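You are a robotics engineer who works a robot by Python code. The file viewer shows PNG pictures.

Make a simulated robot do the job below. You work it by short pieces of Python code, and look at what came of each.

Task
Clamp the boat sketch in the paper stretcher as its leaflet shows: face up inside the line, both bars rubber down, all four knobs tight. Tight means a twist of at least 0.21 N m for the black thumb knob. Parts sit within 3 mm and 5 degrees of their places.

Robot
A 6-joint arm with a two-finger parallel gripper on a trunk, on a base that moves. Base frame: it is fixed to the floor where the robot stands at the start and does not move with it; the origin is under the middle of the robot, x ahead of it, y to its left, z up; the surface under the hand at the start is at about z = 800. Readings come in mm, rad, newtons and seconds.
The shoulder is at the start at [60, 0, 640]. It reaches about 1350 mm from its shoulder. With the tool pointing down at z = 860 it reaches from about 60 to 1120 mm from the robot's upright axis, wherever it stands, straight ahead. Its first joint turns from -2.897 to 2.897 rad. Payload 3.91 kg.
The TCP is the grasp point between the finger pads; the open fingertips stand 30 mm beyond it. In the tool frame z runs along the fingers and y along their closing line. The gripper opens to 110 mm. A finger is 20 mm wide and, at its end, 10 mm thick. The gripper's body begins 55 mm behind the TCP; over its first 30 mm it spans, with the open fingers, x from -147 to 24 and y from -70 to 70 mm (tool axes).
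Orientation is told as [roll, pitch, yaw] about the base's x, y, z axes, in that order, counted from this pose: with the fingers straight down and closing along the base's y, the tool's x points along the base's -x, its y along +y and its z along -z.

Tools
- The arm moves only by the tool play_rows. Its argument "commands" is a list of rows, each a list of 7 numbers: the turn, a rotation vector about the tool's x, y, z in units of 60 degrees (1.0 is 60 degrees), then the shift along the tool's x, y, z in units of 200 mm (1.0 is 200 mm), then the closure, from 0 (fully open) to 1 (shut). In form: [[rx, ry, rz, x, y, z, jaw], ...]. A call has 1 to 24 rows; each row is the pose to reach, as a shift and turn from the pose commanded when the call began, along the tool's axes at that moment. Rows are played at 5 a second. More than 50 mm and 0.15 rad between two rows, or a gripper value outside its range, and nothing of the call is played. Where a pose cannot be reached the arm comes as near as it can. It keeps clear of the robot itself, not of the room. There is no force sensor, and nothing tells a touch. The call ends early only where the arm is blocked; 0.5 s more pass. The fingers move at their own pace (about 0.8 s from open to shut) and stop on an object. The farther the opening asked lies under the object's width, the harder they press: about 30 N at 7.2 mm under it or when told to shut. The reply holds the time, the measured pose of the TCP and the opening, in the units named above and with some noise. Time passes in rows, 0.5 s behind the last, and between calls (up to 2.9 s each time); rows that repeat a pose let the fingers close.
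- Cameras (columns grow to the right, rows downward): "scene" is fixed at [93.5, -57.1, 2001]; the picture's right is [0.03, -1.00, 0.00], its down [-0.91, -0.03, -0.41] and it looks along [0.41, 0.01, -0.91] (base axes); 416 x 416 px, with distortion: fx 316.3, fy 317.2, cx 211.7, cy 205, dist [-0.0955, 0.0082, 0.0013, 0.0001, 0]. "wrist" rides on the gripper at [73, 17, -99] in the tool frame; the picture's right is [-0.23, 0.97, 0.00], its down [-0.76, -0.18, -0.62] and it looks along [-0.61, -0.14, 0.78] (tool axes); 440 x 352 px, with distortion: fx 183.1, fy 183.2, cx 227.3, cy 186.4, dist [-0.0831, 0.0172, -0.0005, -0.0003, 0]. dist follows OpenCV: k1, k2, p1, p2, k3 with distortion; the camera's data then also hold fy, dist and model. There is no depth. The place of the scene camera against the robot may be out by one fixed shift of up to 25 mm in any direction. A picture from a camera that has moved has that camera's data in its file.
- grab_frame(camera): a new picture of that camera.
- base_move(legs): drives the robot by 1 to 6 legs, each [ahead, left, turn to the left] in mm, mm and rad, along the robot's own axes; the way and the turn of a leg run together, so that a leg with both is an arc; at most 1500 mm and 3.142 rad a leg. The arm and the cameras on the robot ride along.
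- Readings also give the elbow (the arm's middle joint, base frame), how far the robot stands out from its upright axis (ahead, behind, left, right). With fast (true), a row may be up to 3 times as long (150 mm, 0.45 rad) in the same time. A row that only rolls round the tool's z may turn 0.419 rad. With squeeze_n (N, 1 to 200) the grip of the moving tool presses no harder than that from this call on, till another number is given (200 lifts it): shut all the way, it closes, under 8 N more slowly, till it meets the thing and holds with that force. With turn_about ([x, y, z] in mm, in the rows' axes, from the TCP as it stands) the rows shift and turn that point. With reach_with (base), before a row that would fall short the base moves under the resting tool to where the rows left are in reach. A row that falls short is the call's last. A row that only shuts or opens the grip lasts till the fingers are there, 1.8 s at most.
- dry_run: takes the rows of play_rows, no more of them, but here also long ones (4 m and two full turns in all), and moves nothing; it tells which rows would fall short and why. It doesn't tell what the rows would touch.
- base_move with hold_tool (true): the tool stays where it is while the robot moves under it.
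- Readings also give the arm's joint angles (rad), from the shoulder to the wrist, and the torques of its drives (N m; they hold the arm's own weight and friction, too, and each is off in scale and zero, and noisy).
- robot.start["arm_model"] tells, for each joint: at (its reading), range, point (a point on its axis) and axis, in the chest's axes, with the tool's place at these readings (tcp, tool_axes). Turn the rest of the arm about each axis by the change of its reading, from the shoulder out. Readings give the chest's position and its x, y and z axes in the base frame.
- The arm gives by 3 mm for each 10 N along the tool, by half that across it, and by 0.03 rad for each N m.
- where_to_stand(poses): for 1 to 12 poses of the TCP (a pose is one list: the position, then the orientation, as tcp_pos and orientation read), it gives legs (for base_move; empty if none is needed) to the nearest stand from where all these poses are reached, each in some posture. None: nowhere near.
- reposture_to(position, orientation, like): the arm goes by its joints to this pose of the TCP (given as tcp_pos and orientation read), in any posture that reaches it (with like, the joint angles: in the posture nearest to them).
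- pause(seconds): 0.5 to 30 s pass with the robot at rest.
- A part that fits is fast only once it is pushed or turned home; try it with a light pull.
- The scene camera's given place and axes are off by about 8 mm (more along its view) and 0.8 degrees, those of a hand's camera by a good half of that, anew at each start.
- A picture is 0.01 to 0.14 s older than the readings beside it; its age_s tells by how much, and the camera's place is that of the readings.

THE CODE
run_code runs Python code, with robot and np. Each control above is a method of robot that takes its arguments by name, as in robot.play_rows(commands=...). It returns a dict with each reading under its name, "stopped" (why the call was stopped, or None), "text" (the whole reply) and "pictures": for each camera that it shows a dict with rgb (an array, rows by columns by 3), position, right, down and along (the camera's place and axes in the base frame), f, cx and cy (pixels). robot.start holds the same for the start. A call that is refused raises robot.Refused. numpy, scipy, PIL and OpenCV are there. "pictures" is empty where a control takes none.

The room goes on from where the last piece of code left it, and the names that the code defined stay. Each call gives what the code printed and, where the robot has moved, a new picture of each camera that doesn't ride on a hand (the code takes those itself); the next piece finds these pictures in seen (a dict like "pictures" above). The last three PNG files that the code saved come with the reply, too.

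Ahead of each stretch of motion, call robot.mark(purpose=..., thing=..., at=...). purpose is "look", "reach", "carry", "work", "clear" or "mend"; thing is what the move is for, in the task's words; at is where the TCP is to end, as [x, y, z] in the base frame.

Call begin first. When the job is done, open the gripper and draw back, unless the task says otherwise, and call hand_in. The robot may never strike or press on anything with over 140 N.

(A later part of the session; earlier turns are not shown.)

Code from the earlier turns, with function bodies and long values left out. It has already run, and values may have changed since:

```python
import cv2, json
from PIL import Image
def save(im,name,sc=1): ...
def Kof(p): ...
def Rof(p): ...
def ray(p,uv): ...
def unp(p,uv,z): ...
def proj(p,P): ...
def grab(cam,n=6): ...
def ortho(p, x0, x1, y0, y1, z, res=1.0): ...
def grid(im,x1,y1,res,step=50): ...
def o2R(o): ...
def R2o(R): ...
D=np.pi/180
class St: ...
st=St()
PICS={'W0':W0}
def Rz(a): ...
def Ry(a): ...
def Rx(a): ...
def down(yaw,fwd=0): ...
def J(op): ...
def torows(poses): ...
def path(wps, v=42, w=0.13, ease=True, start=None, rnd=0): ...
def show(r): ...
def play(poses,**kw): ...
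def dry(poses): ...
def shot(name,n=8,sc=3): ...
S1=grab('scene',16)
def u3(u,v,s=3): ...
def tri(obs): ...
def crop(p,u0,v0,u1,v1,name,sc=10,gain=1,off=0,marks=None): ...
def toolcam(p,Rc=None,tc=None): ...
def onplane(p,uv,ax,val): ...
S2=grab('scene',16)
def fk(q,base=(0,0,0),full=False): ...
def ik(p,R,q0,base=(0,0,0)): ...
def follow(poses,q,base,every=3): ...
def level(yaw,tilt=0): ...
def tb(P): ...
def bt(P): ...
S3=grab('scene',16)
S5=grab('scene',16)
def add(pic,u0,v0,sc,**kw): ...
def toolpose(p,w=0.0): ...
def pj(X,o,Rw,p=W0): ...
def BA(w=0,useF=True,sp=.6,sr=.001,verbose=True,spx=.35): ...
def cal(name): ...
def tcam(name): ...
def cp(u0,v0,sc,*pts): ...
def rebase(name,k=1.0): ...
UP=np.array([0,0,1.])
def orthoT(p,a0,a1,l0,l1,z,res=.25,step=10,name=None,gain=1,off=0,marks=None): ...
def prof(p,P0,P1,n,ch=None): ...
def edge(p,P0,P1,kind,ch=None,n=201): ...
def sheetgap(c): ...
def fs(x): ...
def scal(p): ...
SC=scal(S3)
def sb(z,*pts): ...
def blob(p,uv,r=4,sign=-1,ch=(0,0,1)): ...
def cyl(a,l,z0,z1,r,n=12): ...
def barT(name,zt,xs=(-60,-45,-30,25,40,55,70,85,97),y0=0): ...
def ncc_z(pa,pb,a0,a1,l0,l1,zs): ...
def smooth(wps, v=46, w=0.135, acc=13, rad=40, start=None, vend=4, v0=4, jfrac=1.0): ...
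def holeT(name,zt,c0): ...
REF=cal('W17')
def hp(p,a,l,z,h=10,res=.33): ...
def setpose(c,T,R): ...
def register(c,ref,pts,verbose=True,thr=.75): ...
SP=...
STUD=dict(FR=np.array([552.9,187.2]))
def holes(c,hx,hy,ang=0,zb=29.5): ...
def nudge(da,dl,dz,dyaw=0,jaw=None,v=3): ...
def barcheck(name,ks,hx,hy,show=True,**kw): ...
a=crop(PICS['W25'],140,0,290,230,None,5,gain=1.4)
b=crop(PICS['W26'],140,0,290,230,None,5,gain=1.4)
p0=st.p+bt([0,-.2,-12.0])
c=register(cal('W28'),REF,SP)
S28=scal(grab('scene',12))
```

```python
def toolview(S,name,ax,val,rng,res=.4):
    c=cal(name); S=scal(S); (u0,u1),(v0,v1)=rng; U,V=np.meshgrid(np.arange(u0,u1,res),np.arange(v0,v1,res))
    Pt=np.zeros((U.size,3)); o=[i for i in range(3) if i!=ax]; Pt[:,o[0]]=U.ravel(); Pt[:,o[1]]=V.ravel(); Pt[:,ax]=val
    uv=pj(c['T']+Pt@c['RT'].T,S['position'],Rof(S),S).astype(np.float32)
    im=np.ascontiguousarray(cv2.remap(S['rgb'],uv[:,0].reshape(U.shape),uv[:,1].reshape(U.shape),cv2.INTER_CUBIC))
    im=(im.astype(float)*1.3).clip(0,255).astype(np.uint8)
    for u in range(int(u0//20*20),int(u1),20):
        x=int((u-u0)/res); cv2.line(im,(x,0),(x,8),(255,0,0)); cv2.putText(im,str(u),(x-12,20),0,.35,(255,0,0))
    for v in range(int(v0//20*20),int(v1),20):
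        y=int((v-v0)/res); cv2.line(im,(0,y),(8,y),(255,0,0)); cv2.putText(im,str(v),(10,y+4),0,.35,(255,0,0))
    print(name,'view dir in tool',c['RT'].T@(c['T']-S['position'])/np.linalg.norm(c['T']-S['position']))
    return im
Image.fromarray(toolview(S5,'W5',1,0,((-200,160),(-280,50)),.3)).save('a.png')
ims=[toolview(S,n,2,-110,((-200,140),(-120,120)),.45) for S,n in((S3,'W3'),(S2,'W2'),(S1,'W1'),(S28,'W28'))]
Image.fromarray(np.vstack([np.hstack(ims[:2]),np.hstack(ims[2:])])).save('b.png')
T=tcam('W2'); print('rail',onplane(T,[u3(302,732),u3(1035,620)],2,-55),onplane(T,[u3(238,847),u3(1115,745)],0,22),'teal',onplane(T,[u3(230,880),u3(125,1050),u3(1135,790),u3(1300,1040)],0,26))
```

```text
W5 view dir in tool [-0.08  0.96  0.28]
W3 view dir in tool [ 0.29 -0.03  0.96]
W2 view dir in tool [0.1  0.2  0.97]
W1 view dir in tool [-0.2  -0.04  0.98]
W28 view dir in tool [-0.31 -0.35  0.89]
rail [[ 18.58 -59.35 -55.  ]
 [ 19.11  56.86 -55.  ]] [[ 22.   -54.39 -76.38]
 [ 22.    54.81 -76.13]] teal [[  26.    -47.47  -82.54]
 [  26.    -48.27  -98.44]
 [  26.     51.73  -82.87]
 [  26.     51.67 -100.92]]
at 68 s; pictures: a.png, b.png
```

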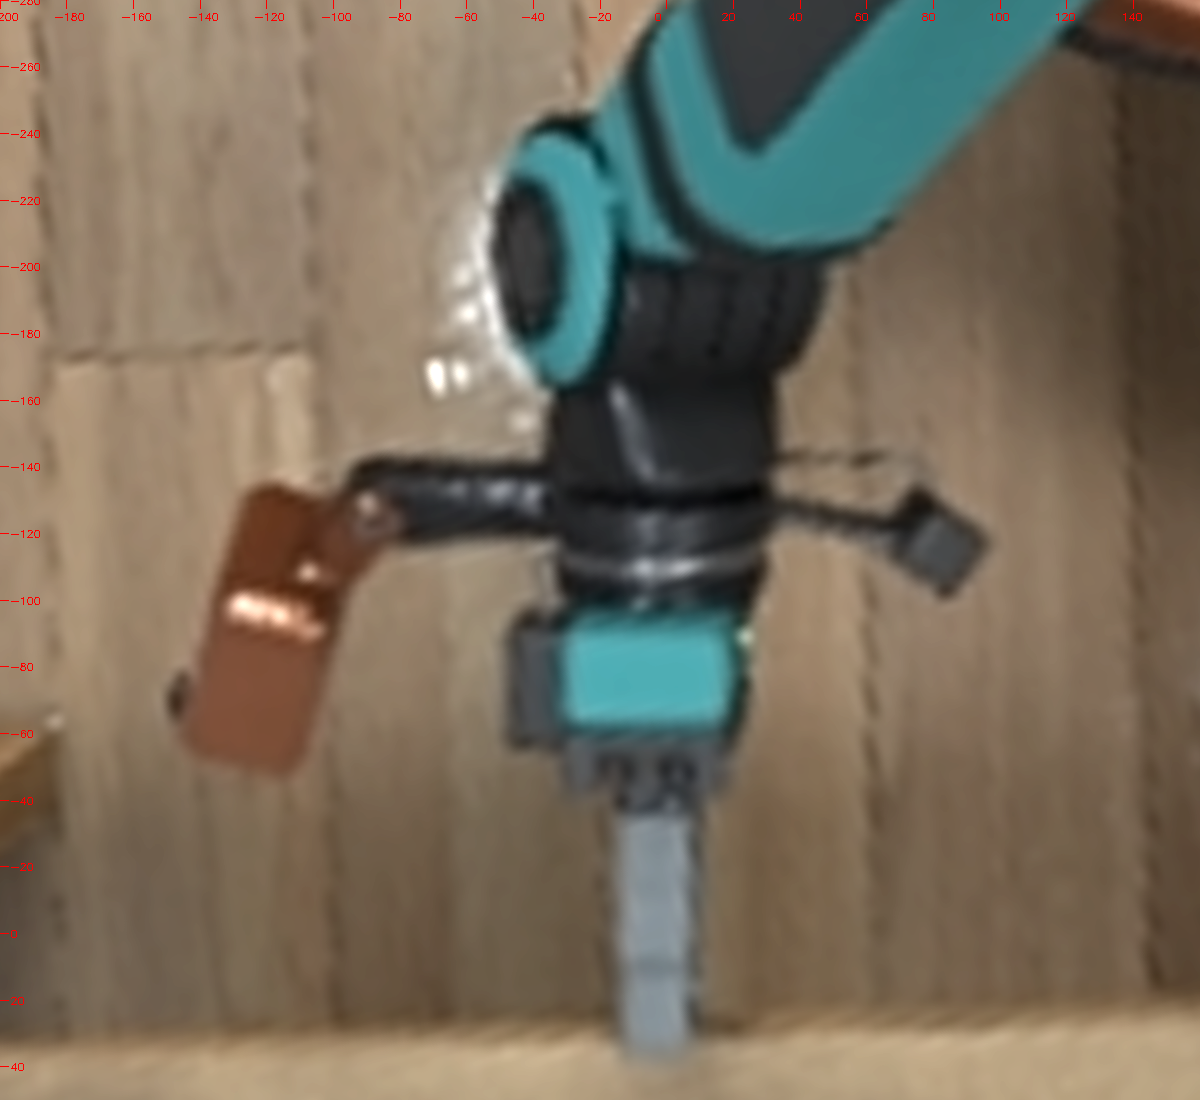

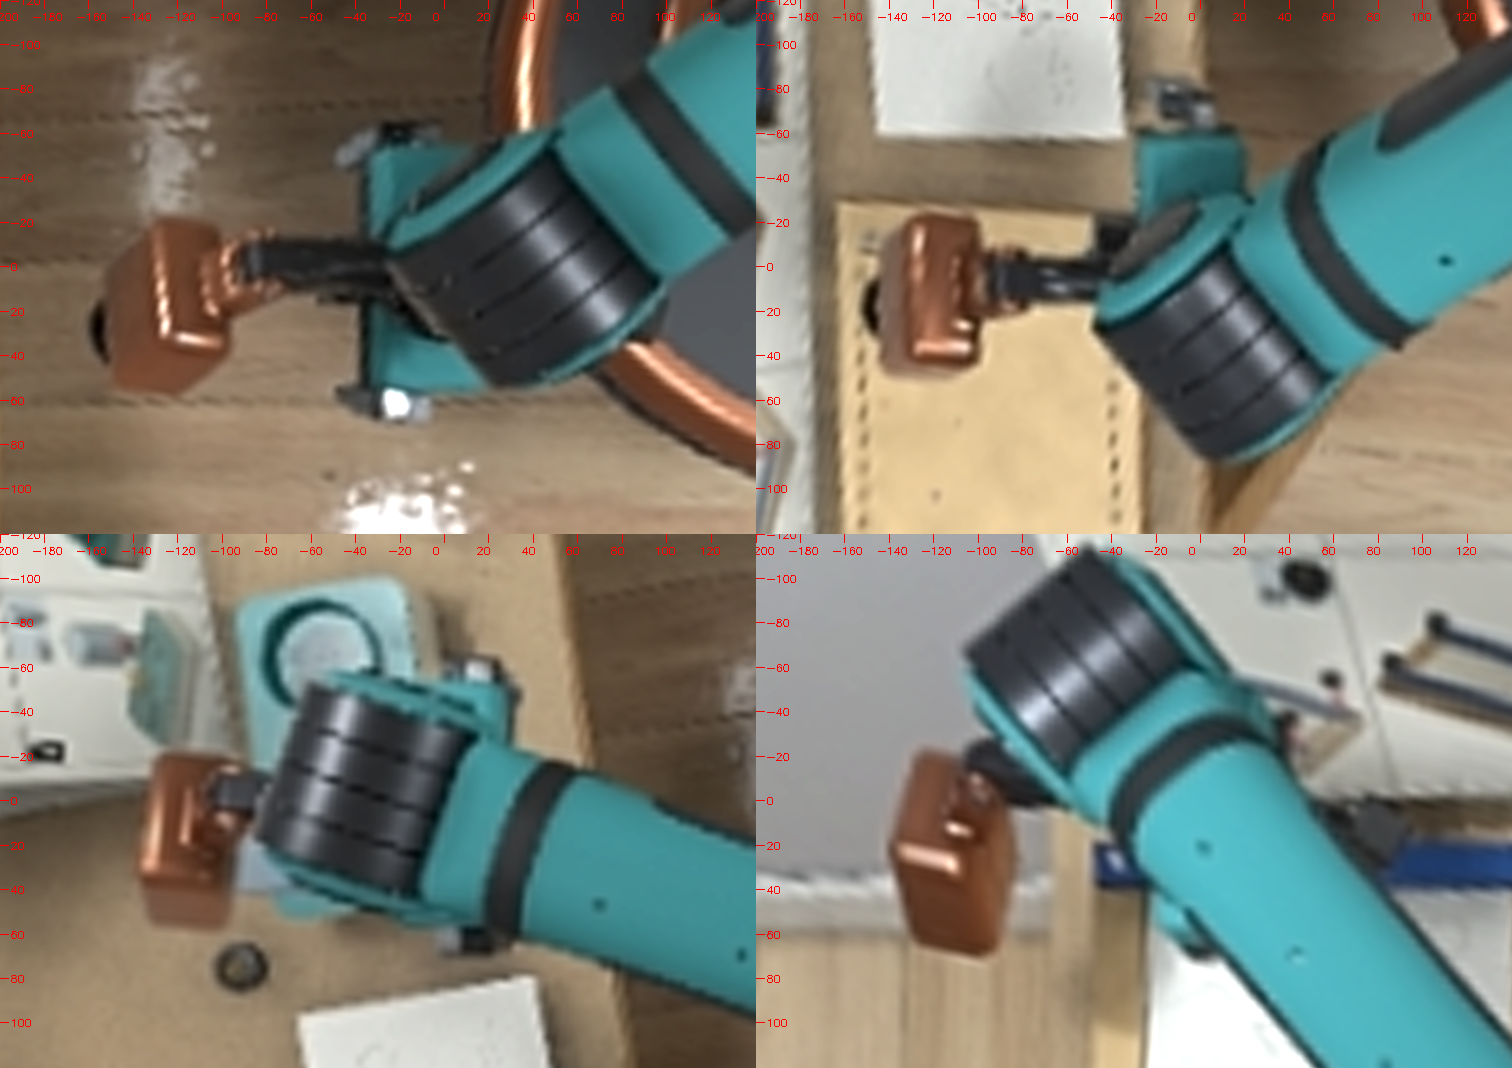

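```python
c3=cal('W3')
print('back wall foot',tb(unp(c3,[u3(455,426),u3(700,365),u3(955,308)],0)))
print('right wall foot',tb(unp(c3,[u3(420,408),u3(240,228)],0)))
print('wall corner (scene)',[tb(unp(SC,cp(200,110,8,(1075,195),(1180,10)),z))[:,:2].ravel() for z in(801,900,1000,1100)])
c4=cal('W4'); print('bottle top',tri([(c4,u3(245,345)),(cal('W2'),u3(158,862))]))
crop(c3,40,40,340,180,'a.png',5,gain=1.3)
crop(c4,0,30,200,170,'b.png',7,gain=1.1)
c15=cal('W15'); print('leaflet corner',tb(unp(c15,[u3(257,112)],803)))
```

```text
back wall foot [[ 846.47 -758.41    0.  ]
 [ 842.16 -149.23    0.  ]
 [ 837.86  414.2     0.  ]]
right wall foot [[ 770.64 -804.22    0.  ]
 [ 316.43 -858.75    0.  ]]
wall corner (scene) [array([ 849.54, -849.29,  969.6 , -972.  ]), array([ 786.33, -786.82,  896.55, -899.46]), array([ 722.49, -723.72,  822.75, -826.19]), array([ 658.65, -660.62,  748.96, -752.92])]
bottle top (array([519.42, -50.6 , 981.42]), [array([-0.85,  0.28]), array([ 0.73, -0.74])])
leaflet corner [[ 607.74 -644.08  803.  ]]
at 68 s; pictures: a.png, b.png
```

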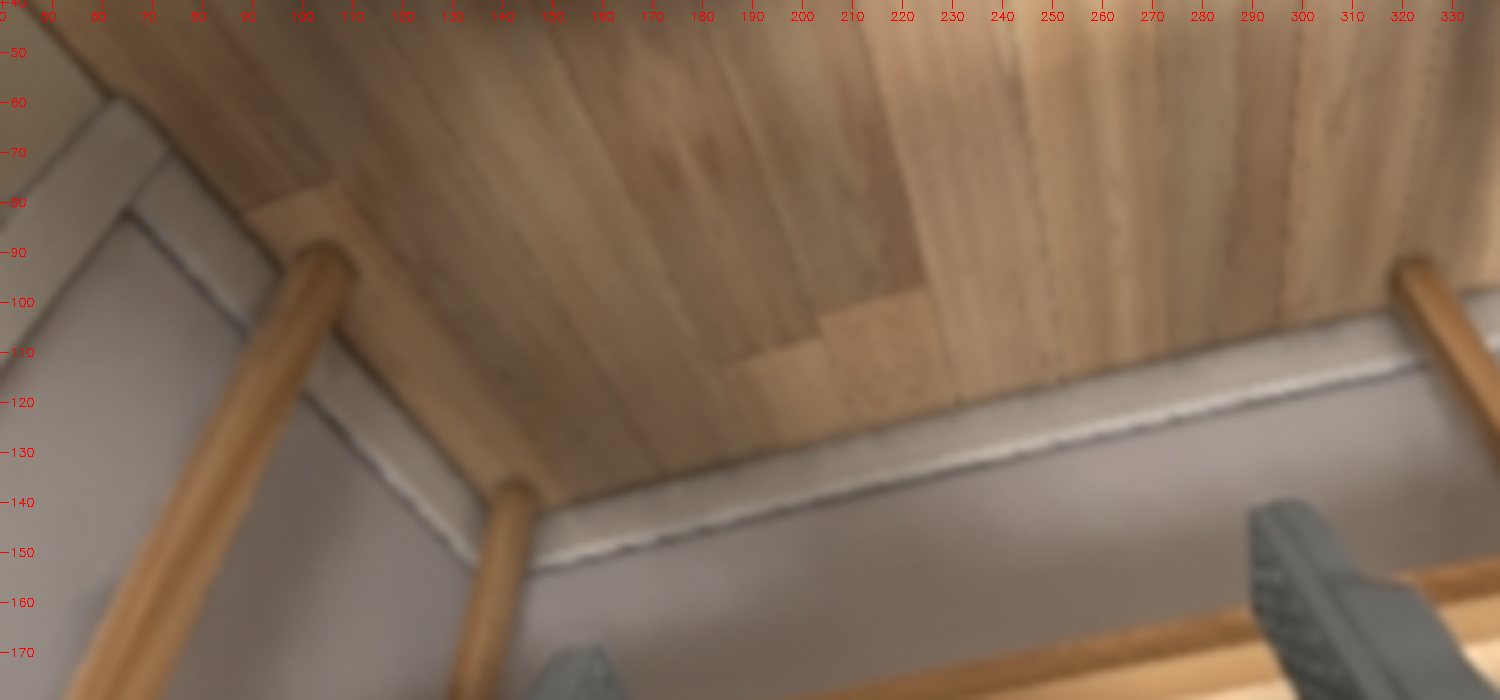

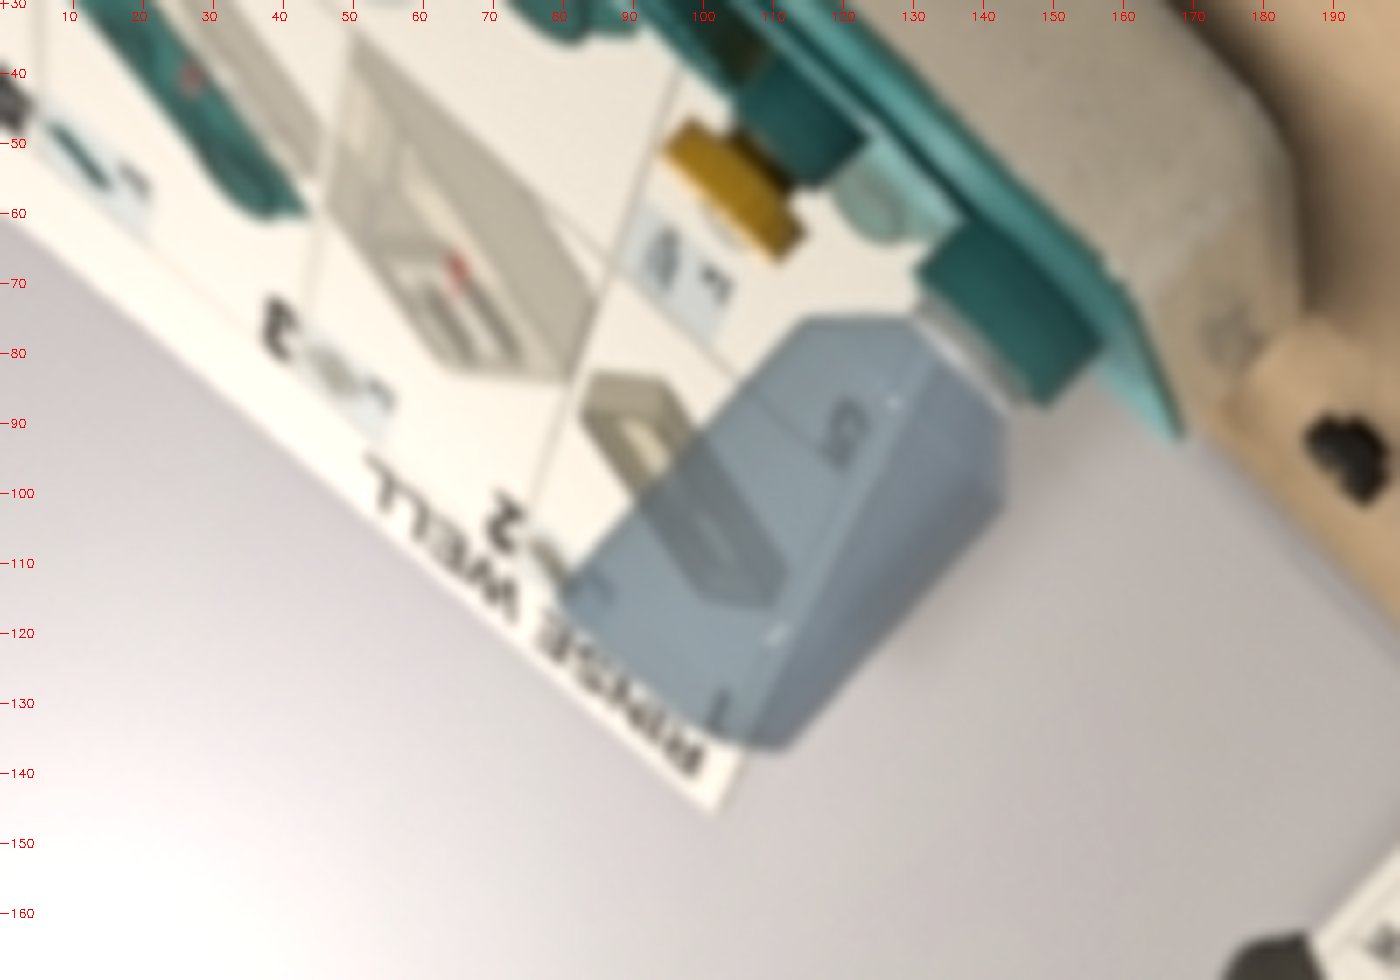

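```python
def boxpts(x,y,z,s=12):
    g=[np.linspace(a,b,max(2,int((b-a)/s)+1)) for a,b in(x,y,z)]; return np.array(np.meshgrid(*g)).reshape(3,-1).T
def cylpts(r,z0,z1): 
    t=np.linspace(0,2*np.pi,16,endpoint=False); return np.array([[r*np.cos(a),r*np.sin(a),z] for a in t for z in np.linspace(z0,z1,6)])
HAND=dict(body=np.r_[boxpts((-28,24),(-58,58),(-105,-55)),boxpts((-46,-28),(-25,25),(-100,-55))],brown=np.r_[boxpts((-150,-105),(-23,57),(-95,-53)),boxpts((-138,-95),(-23,50),(-138,-95)),boxpts((-95,-30),(-12,12),(-142,-118))],cam=boxpts((66,99),(3,34),(-140,-99)),neck=cylpts(36,-170,-100))
def obox(c,h,R=np.eye(3)): return (np.array(c,float),np.array(h,float),R)
def abox(a,l,z): return obox([np.mean(a),np.mean(l),np.mean(z)],[np.ptp(a)/2,np.ptp(l)/2,np.ptp(z)/2])
def leaflet(a_r,l_r,a_l,l_l):
    yaw=np.arctan2(a_r-a_l,l_l-l_r); Rr=Rz(yaw); c=np.array([(a_r+a_l)/2,(l_r+l_l)/2,801]); hw=np.hypot(a_r-a_l,l_r-l_l)/2
    return [obox(c+Rr@[77,0,134],[3,hw,155],Rr@Ry(30*D)),obox(c+Rr@[170,0,134],[3,hw,136],Rr@Ry(-7*D))]
ROOM=dict(wallB=abox((850,1000),(-1200,900),(0,2500)),wallR=abox((-900,1000),(-1000,-850),(0,2500)),well=abox((452,560),(-322,-130),(800,870)),yel=abox((485,522),(-243,-207),(800,897)),bottle=abox((480,540),(-197,-137),(800,986)),tray=abox((432,543),(-800,-687),(800,828)),stamp=abox((425,488),(-653,-588),(800,840)))
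for i,b in enumerate(leaflet(606,-645,592,-226)): ROOM['rw%d'%i]=b
for i,b in enumerate(leaflet(599,-8,596,412)): ROOM['ps%d'%i]=b
def bdist(P,b):
    d=np.abs((P-b[0])@b[2])-b[1]; return np.linalg.norm(d.clip(0),axis=1)+np.minimum(d.max(1),0)
BASE=(-130.5,-304,0)
def clearance(poses,extra=None,q=None,show=6,skip=()):
    q=np.array(st.last['joint angles']) if q is None else q; best={}; qs=[]; bad=[]
    for i,(p,R,j) in enumerate(poses):
        q,ok=ik(p,R,q,BASE); qs.append(q)
        if not ok: bad.append(i)
        o=55*(1-j); parts=dict(HAND); parts['fing']=np.vstack([boxpts((-10,10),sorted((s*o,s*(o+10))),(0,30),8) for s in(1,-1)]+[boxpts((-10,10),sorted((s*o,s*(o+15))),(-55,0),8) for s in(1,-1)])
        if extra is not None: parts['load']=extra
        W={k:(tb(p+v@R.T),0) for k,v in parts.items()}; pts=fk(q,BASE,True)[2]
        W['wrist']=(tb(pts[5:6]),62); W['fore']=(tb(np.linspace(pts[4],pts[5],20)),50)
        for k,(P,r) in W.items():
            for n,b in ROOM.items():
                if n in skip: continue
                d=bdist(P,b).min()-r
                if d<best.get((k,n),(1e9,))[0]: best[(k,n)]=(d,i)
    print('clear',[(k,round(float(v[0])),v[1]) for k,v in sorted(best.items(),key=lambda x:x[1][0])[:show]],'unreach',bad,'q7 %.2f..%.2f'%(min(x[6] for x in qs),max(x[6] for x in qs)),'q end',qs[-1])
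    return qs[-1]
P=smooth([(bt([385,20,925]),down(105),J(45)),(bt([385,-330,925]),down(85),J(55)),(bt([480,-660,920]),down(30),J(68)),(bt([600,-717,905]),down(17),J(70))],v=48,acc=16)
print(len(P)); q=clearance(P)
clearance(smooth([(bt([671,-717,870]),down(17),J(70)),(bt([671,-717,830]),down(17),J(70))],start=P[-1]),q=q);
```

```text
27
clear [(('brown', 'rw0'), -2, 24), (('brown', 'bottle'), 21, 14), (('brown', 'rw1'), 23, 26), (('body', 'bottle'), 32, 11), (('fing', 'well'), 37, 14), (('fing', 'rw0'), 42, 26)] unreach [] q7 -1.31..-0.56 q end [ 0.27  0.5   0.    1.22  0.    1.43 -0.56]
clear [(('brown', 'rw0'), 15, 0), (('body', 'rw0'), 16, 2), (('brown', 'rw1'), 16, 1), (('fing', 'rw0'), 24, 2), (('brown', 'wallB'), 28, 4), (('wrist', 'rw0'), 33, 5)] unreach [] q7 -0.56..-0.53 q end [ 0.23  0.63  0.    1.13  0.    1.38 -0.53]
at 68 s; pictures: none, as the robot has not moved
```

```python
P=smooth([(bt([395,20,925]),down(105),J(45)),(bt([385,-330,925]),down(92),J(55)),(bt([410,-620,920]),down(40),J(68)),(bt([510,-719,912]),down(17),J(70))],v=49.3,acc=22,rad=50,v0=8,vend=8)
print(len(P)); q=clearance(P)
P2=smooth([(bt([660,-718,885]),down(17),J(70)),(bt([671,-717,866]),down(17),J(70))],start=P[-1],v=36); clearance(P2,q=q)
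robot.mark(purpose='reach',thing='second bar',at=list(bt([671,-717,830])))
play(P); shot('W29'); c=cal('W29'); print(tb(c['T']),R2o(c['RT'])/D)
orthoT(c,480,720,-860,-600,811,.25,20,'b.png');
```

```text
25
clear [(('body', 'bottle'), 29, 10), (('fing', 'well'), 36, 9), (('brown', 'rw0'), 37, 24), (('brown', 'bottle'), 37, 13), (('fing', 'stamp'), 45, 23), (('fing', 'bottle'), 49, 10)] unreach [] q7 -1.44..-0.62 q end [ 0.33  0.36  0.    1.41  0.    1.37 -0.62]
clear [(('brown', 'rw0'), 16, 2), (('body', 'rw0'), 16, 7), (('brown', 'rw1'), 17, 4), (('fing', 'rw0'), 24, 7), (('brown', 'wallB'), 28, 7), (('neck', 'rw0'), 43, 7)] unreach [] q7 -0.62..-0.53 q end [ 0.23  0.63  0.    1.07  0.    1.44 -0.53]
t 73.7 tcp [671.2, -555.9, 911.0] o [0.0, -0.004, 0.337] open 69.9 stop None | err [ 1.45 -3.67 -1.78] [ 0.08 -0.22  0.08] 
   q [0.328, 0.326, 0.0, 1.45, 0.002, 1.361, -0.665] tq [0.06, -43.59, -0.49, -20.52, 0.18, -0.11, -0.24]
t 74.5 tcp [681.7, -559.8, 909.9] o [0.002, 0.001, 0.299] open 69.9 stop None | err [ 0.05 -0.86 -2.1 ] [0.09 0.09 0.13] 
   q [0.328, 0.347, 0.0, 1.419, 0.002, 1.37, -0.625] tq [0.35, -43.69, -0.95, -20.49, 0.09, -0.3, -0.22]
[ 510.91 -719.29  910.67] [ 0.12 -0.06 17.05]
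at 75 s; pictures: scene, W29.png, b.png
```

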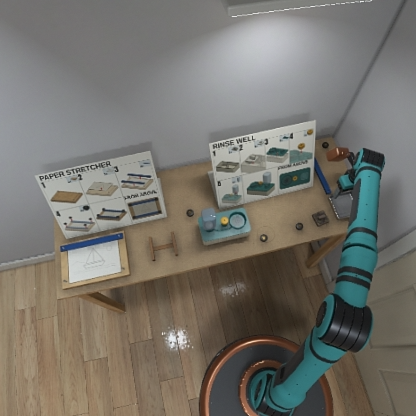

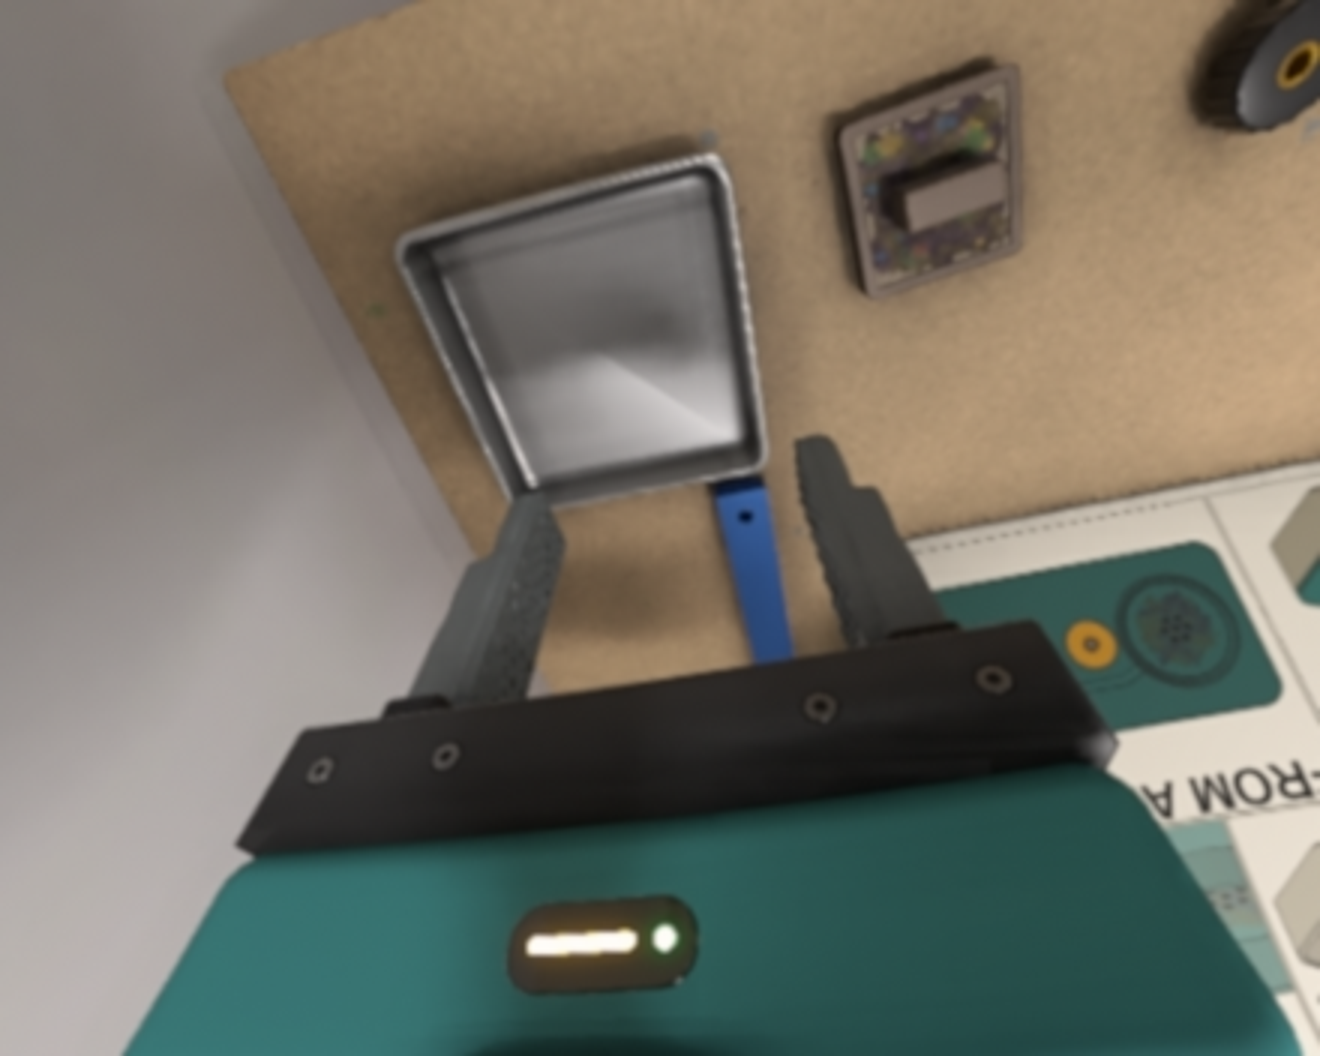

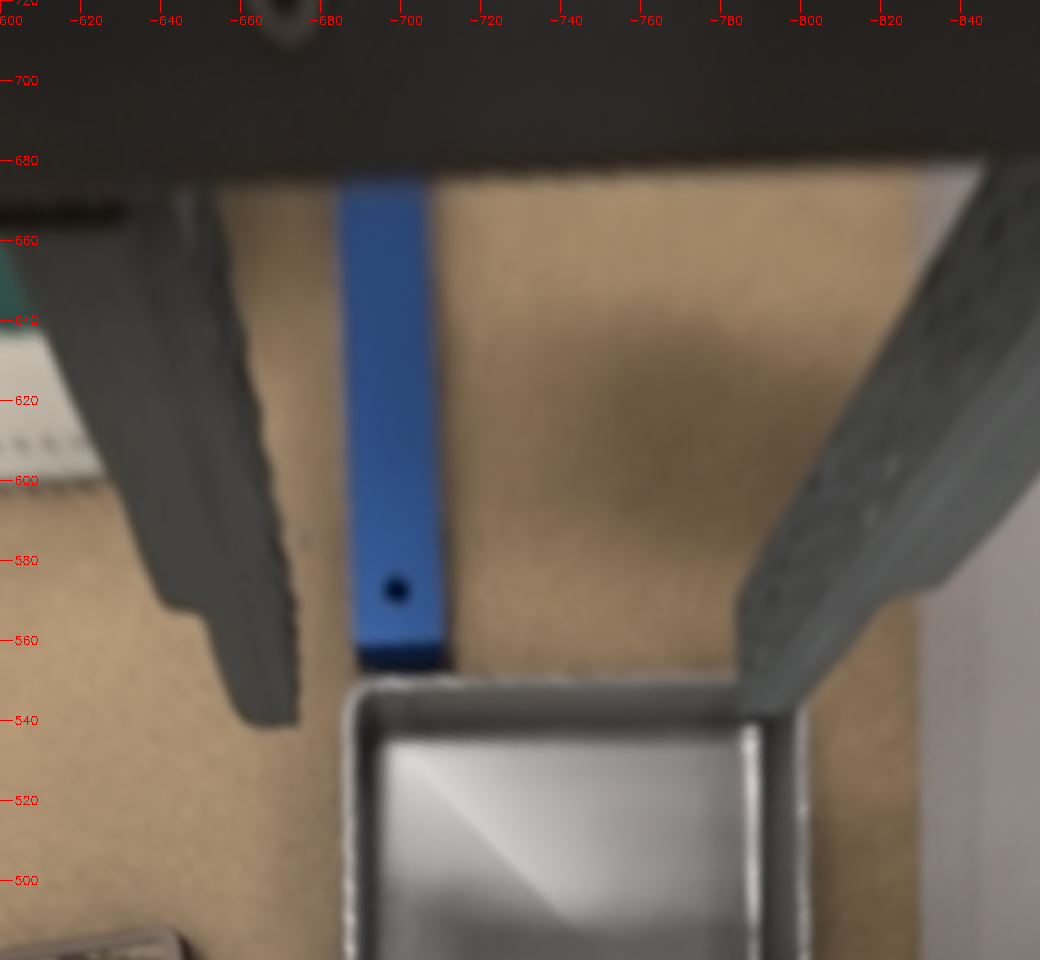

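```python
P2=smooth([(bt([665,-717,880]),down(17.2),J(72)),(bt([678,-716,858]),down(17.2),J(72))],v=36); clearance(P2)
play(P2); shot('W30'); c=cal('W30'); print(tb(c['T']),R2o(c['RT'])/D)
orthoT(c,540,800,-860,-600,811,.25,20,'b.png');
```

```text
clear [(('brown', 'rw0'), 15, 2), (('body', 'rw0'), 15, 7), (('brown', 'rw1'), 16, 7), (('brown', 'wallB'), 21, 7), (('fing', 'rw0'), 22, 7), (('wrist', 'rw0'), 38, 7)] unreach [] q7 -0.62..-0.52 q end [ 0.22  0.64  0.    1.07  0.    1.44 -0.52]
t 76.6 tcp [844.6, -510.9, 856.7] o [0.004, -0.001, 0.297] open 72.0 stop None | err [ 1.7   0.82 -1.3 ] [ 0.24  0.01 -0.18] 
   q [0.225, 0.623, 0.0, 1.08, 0.003, 1.433, -0.52] tq [0.18, -57.95, -0.95, -21.22, 0.26, -0.39, -0.31]
[ 678.63 -715.02  857.14] [ 0.24 -0.07 17.01]
at 77 s; pictures: scene, W30.png, b.png
```

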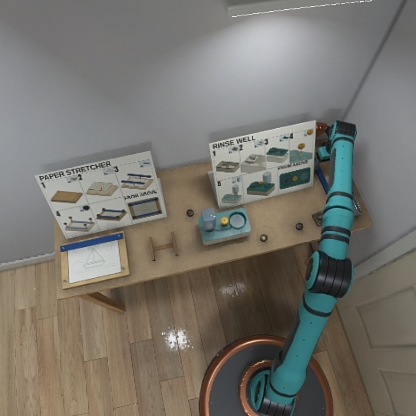

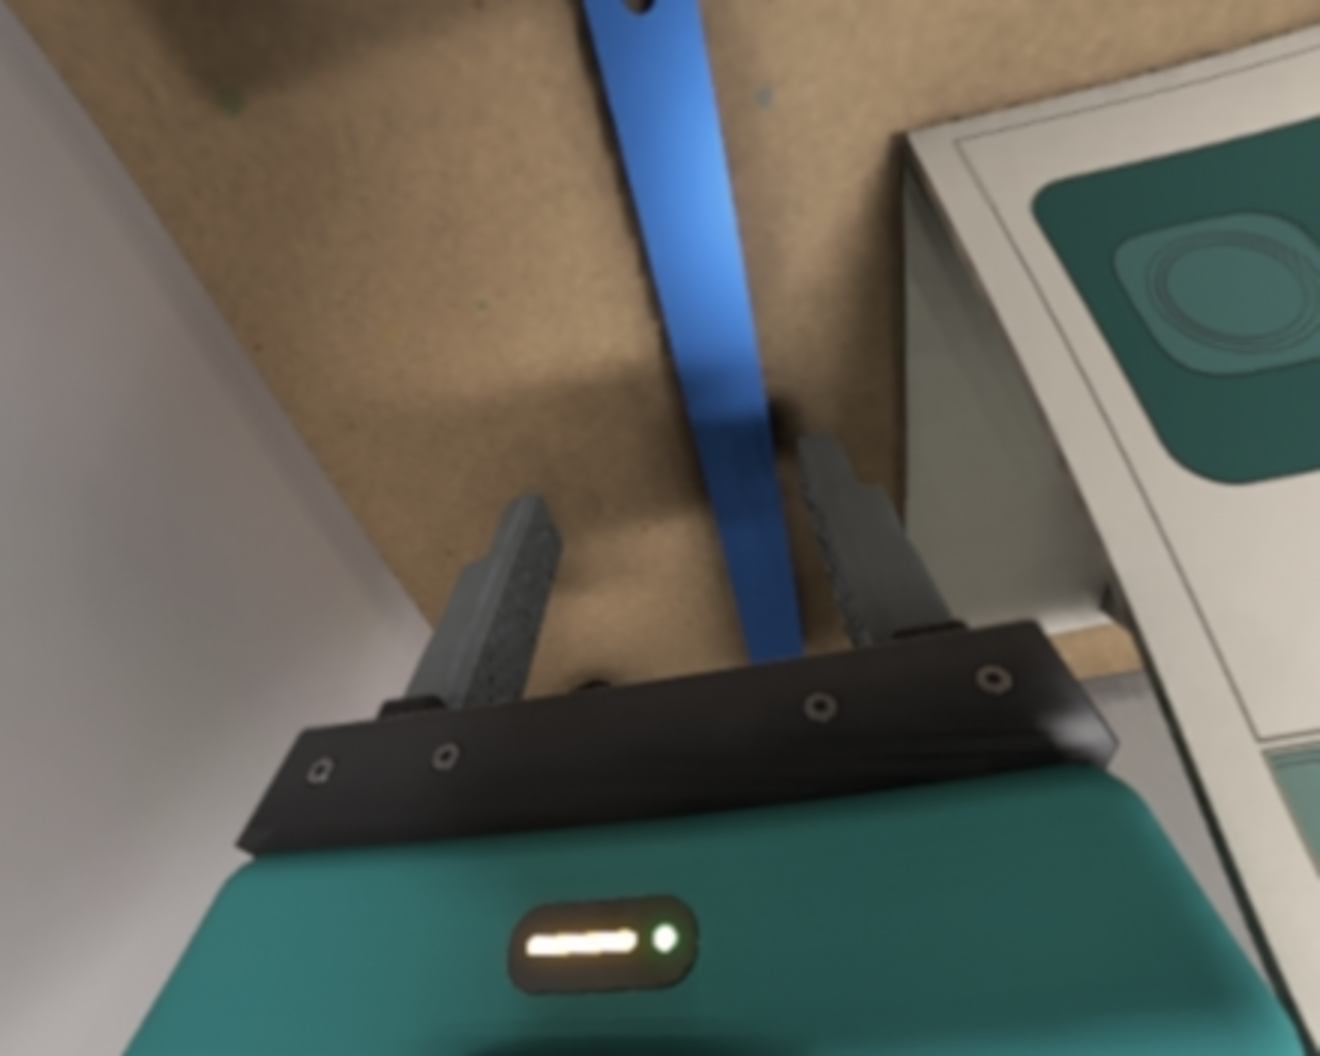

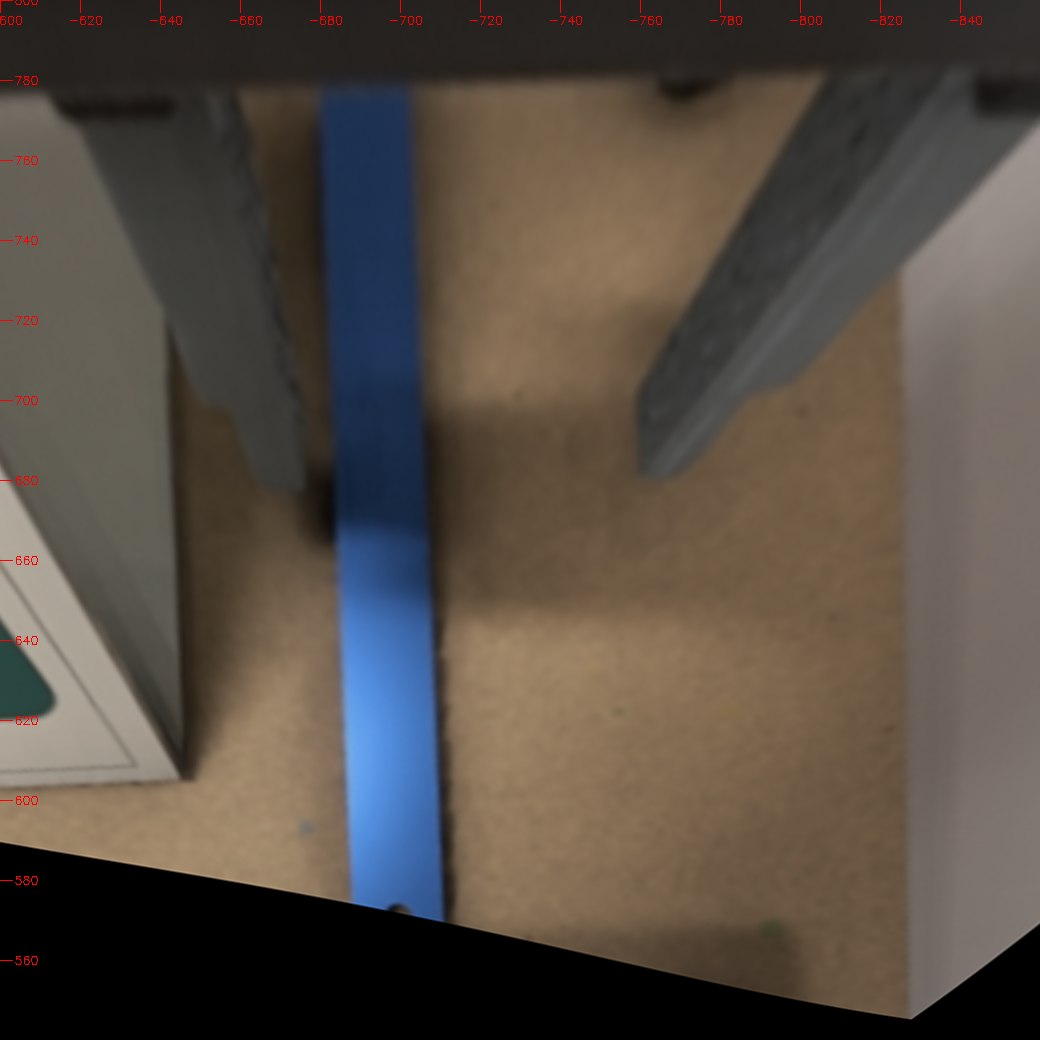

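```python
g=bt([676.3,-716.2,830.6]); Rg=down(17.6)
P=path([(g+UP*7,Rg,J(72),16),(g,Rg,J(72),5)])+[(g,Rg,J(o)) for o in(64,55,46,37,29,22)]+[(g,Rg,1.0)]
play(P); play([(g,Rg,1.0)]) if st.last['opening']>24 else None
shot('W31',sc=0); c=cal('W31'); print(tb(c['T']),R2o(c['RT'])/D)
a=crop(PICS['W19'],140,0,290,230,None,5,gain=1.4);b=crop(PICS['W31'],140,0,290,230,None,5,gain=1.4); Image.fromarray(np.hstack([a,b])).save('a.png')
B=barT('W31',19,xs=(-75,-60,-45,25,40,55,70,85,97)); print(holeT('W31',19,(106,-.7)),'\n',B[:,1],'\n',B[:,2],'\n',B[:,2]-B[:,1])
```

```text
t 80.6 tcp [840.9, -510.2, 831.5] o [0.001, 0.0, 0.308] open 21.4 stop None | err [-0.42  2.16  0.9 ] [0.05 0.02 0.05] 
   q [0.225, 0.623, 0.0, 1.127, 0.0, 1.386, -0.531] tq [0.52, -55.45, -0.86, -19.79, 0.37, -0.3, -0.22]
[ 676.56 -714.53  830.14] [ 0.04  0.07 17.64]
(array([104.86,  -0.71,  19.  ]), 29, np.float64(0.03716361755962034)) 
 [ -8.35 -11.8  -11.75 -11.8  -11.75 -11.75 -11.75 -11.75 -11.8 ] 
 [ 8.4  11.4  13.9  10.6  10.7  10.75 10.65 10.65 10.65] 
 [16.75 23.2  25.65 22.4  22.45 22.5  22.4  22.4  22.45]
at 81 s; pictures: scene, a.png
```

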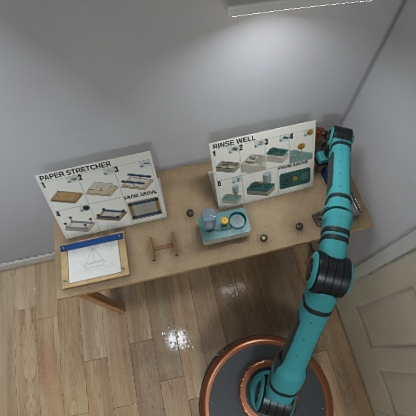

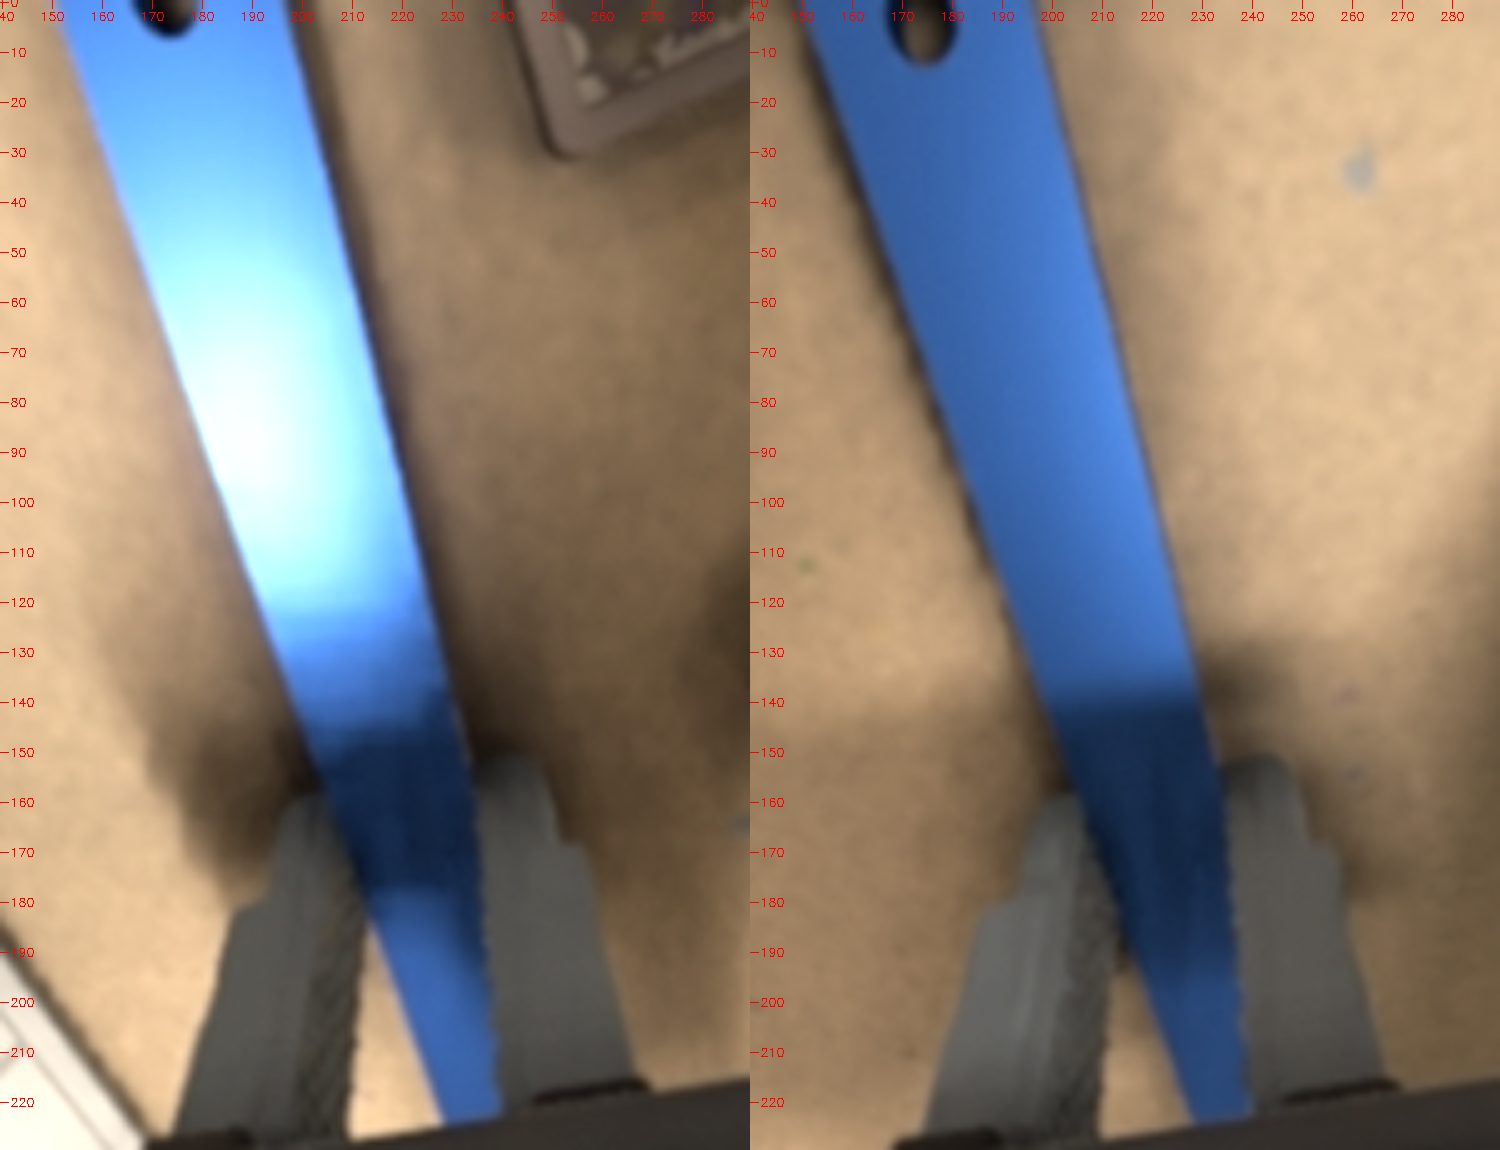

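```python
robot.mark(purpose='carry',thing='second bar',at=list(bt([418,290,855])))
BARP=boxpts((-135,119),(-11,11),(18,30),10)
play(smooth([(g+UP*16,Rg,1)],v=8,acc=3,v0=2,vend=6)); shot('W32',sc=0); h=holeT('W32',19,(105,-.7)); print(h)
assert abs(h[0][0]-104.86)<.4 and st.last['opening']>20
P=smooth([(bt([676,-718,885]),Rg,1),(bt([500,-718,905]),down(18),1),(bt([420,-640,915]),down(45),1),(bt([400,-450,920]),down(100),1)],v=40,acc=9,rad=30)
print(len(P)); clearance(P,BARP)
play(P); shot('W33',sc=0); print(holeT('W33',19,(105,-.7)))
a=crop(PICS['W31'],140,0,290,230,None,5,gain=1.4);b=crop(PICS['W33'],140,0,290,230,None,5,gain=1.4); Image.fromarray(np.hstack([a,b])).save('a.png')
```

```text
t 81.7 tcp [841.4, -511.4, 845.0] o [0.002, 0.002, 0.308] open 21.4 stop None | err [ 0.08  0.96 -1.6 ] [0.07 0.14 0.05] 
   q [0.225, 0.62, 0.0, 1.107, 0.0, 1.412, -0.531] tq [-0.37, -58.86, -0.78, -22.21, 0.11, -0.09, -0.18]
(array([104.83,  -0.65,  19.  ]), 29, np.float64(0.04587598466473933))
20
clear [(('brown', 'rw0'), 12, 5), (('load', 'tray'), 14, 0), (('brown', 'rw1'), 15, 3), (('body', 'rw0'), 16, 0), (('brown', 'wallB'), 23, 0), (('load', 'well'), 28, 17)] unreach [] q7 -1.79..-0.53 q end [ 0.04 -0.01  0.    1.87  0.    1.29 -1.79]
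t 86.2 tcp [506.0, -327.1, 919.2] o [0.0, 0.001, 1.746] open 21.4 stop None | err [ 1.43  1.4  -0.8 ] [-0.06 -0.01  0.04] 
   q [0.042, -0.017, 0.0, 1.869, 0.0, 1.288, -1.785] tq [-0.21, -24.79, -1.19, -22.11, 0.34, 0.11, -0.31]
(array([104.74,  -0.68,  19.  ]), 29, np.float64(0.08639828892318524))
at 86 s; pictures: scene, a.png
```

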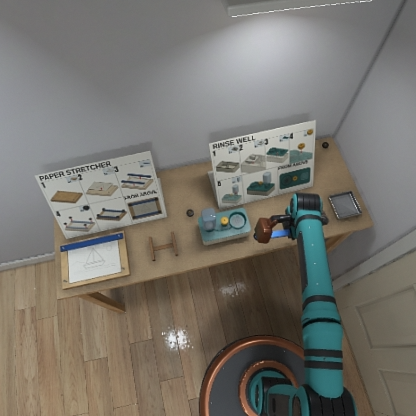

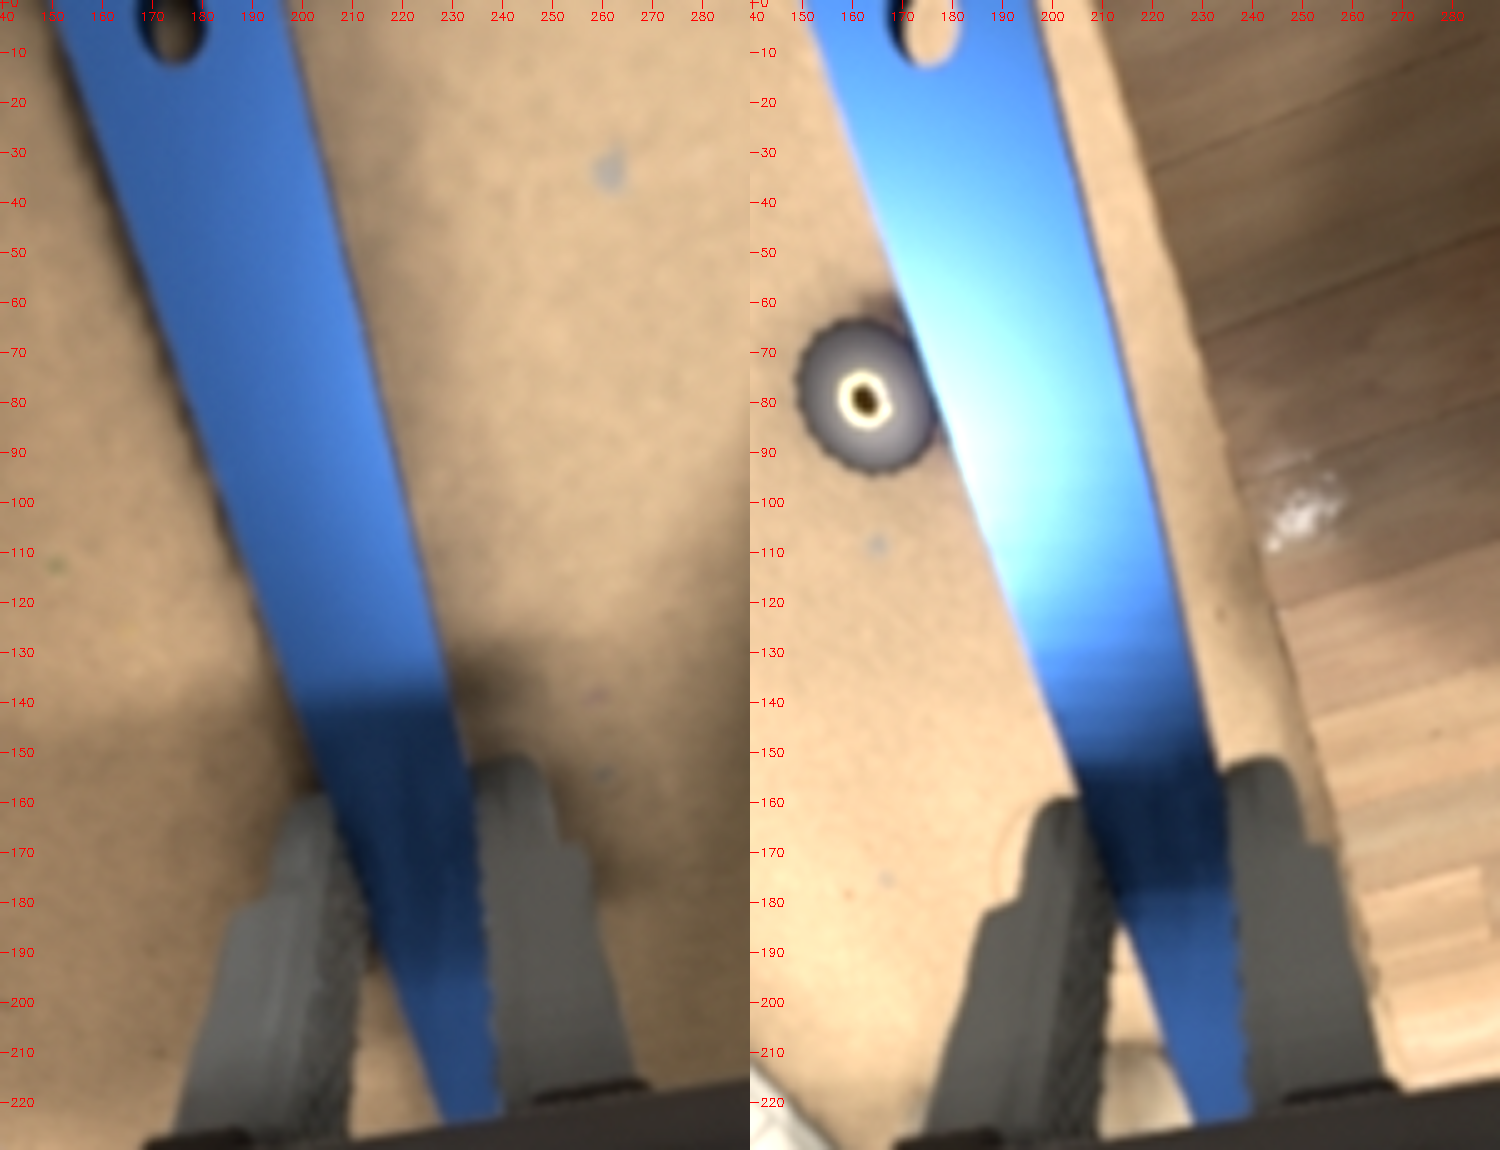

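```python
h2=holeT('W33',18,(105,-.7))[0]; print(h2)
P=smooth([(bt([388,-300,922]),down(104),1),(bt([392,10,922]),down(105.5),1),(bt([414,270,900]),down(106),1),(bt([417.7,290.0,878.5]),down(106.0),1)],v=44,acc=10,vend=2)
print(len(P)); clearance(P,BARP); play(P)
c=barcheck('W34',('NR','NL'),h2[0],h2[1])
a=crop(c,140,0,210,40,None,12,gain=1.6,marks=proj(c,cyl(*STUD['NR'],844.9,845,2.7)))
c28=register(cal('W28'),REF,SP); m=proj(c28,cyl(*STUD['NL'],825,845,2.7)); b=crop(c28,276,180,316,220,None,12,marks=m)
Image.fromarray(np.hstack([a,b])).save('a.png'); save(PICS['W34']['rgb'],'b.png',3)
```

```text
[104.58  -0.48  18.  ]
22
clear [(('body', 'bottle'), 32, 9), (('load', 'well'), 36, 0), (('fing', 'well'), 56, 4), (('brown', 'bottle'), 58, 3), (('load', 'stamp'), 62, 0), (('neck', 'bottle'), 65, 8)] unreach [] q7 -1.78..-0.80 q end [-1.05  0.37  0.    1.45  0.    1.32 -0.8 ]
t 91.9 tcp [325.1, 389.0, 878.8] o [-0.003, -0.004, 1.851] open 21.4 stop None | err [-1.27 -0.94  0.3 ] [ 0.27 -0.1   0.05] 
   q [-1.052, 0.361, 0.0, 1.461, -0.002, 1.311, -0.794] tq [1.07, -46.54, -1.13, -22.05, 0.2, -0.18, -0.18]
reg n 5 corr [-2.38  0.14 -0.69] [-0.01  0.19 -0.09] rms px 0.07
[413.77 290.95 878.61] [ -0.11  -0.22 105.95] bottom z [848.7  849.59] hole-stud [-3.81  0.81 -3.82  0.81]
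reg n 18 corr [-1.29  0.49 -0.07] [ 0.23 -0.01 -0.42] rms px 0.13
at 92 s; pictures: scene, a.png, b.png
```

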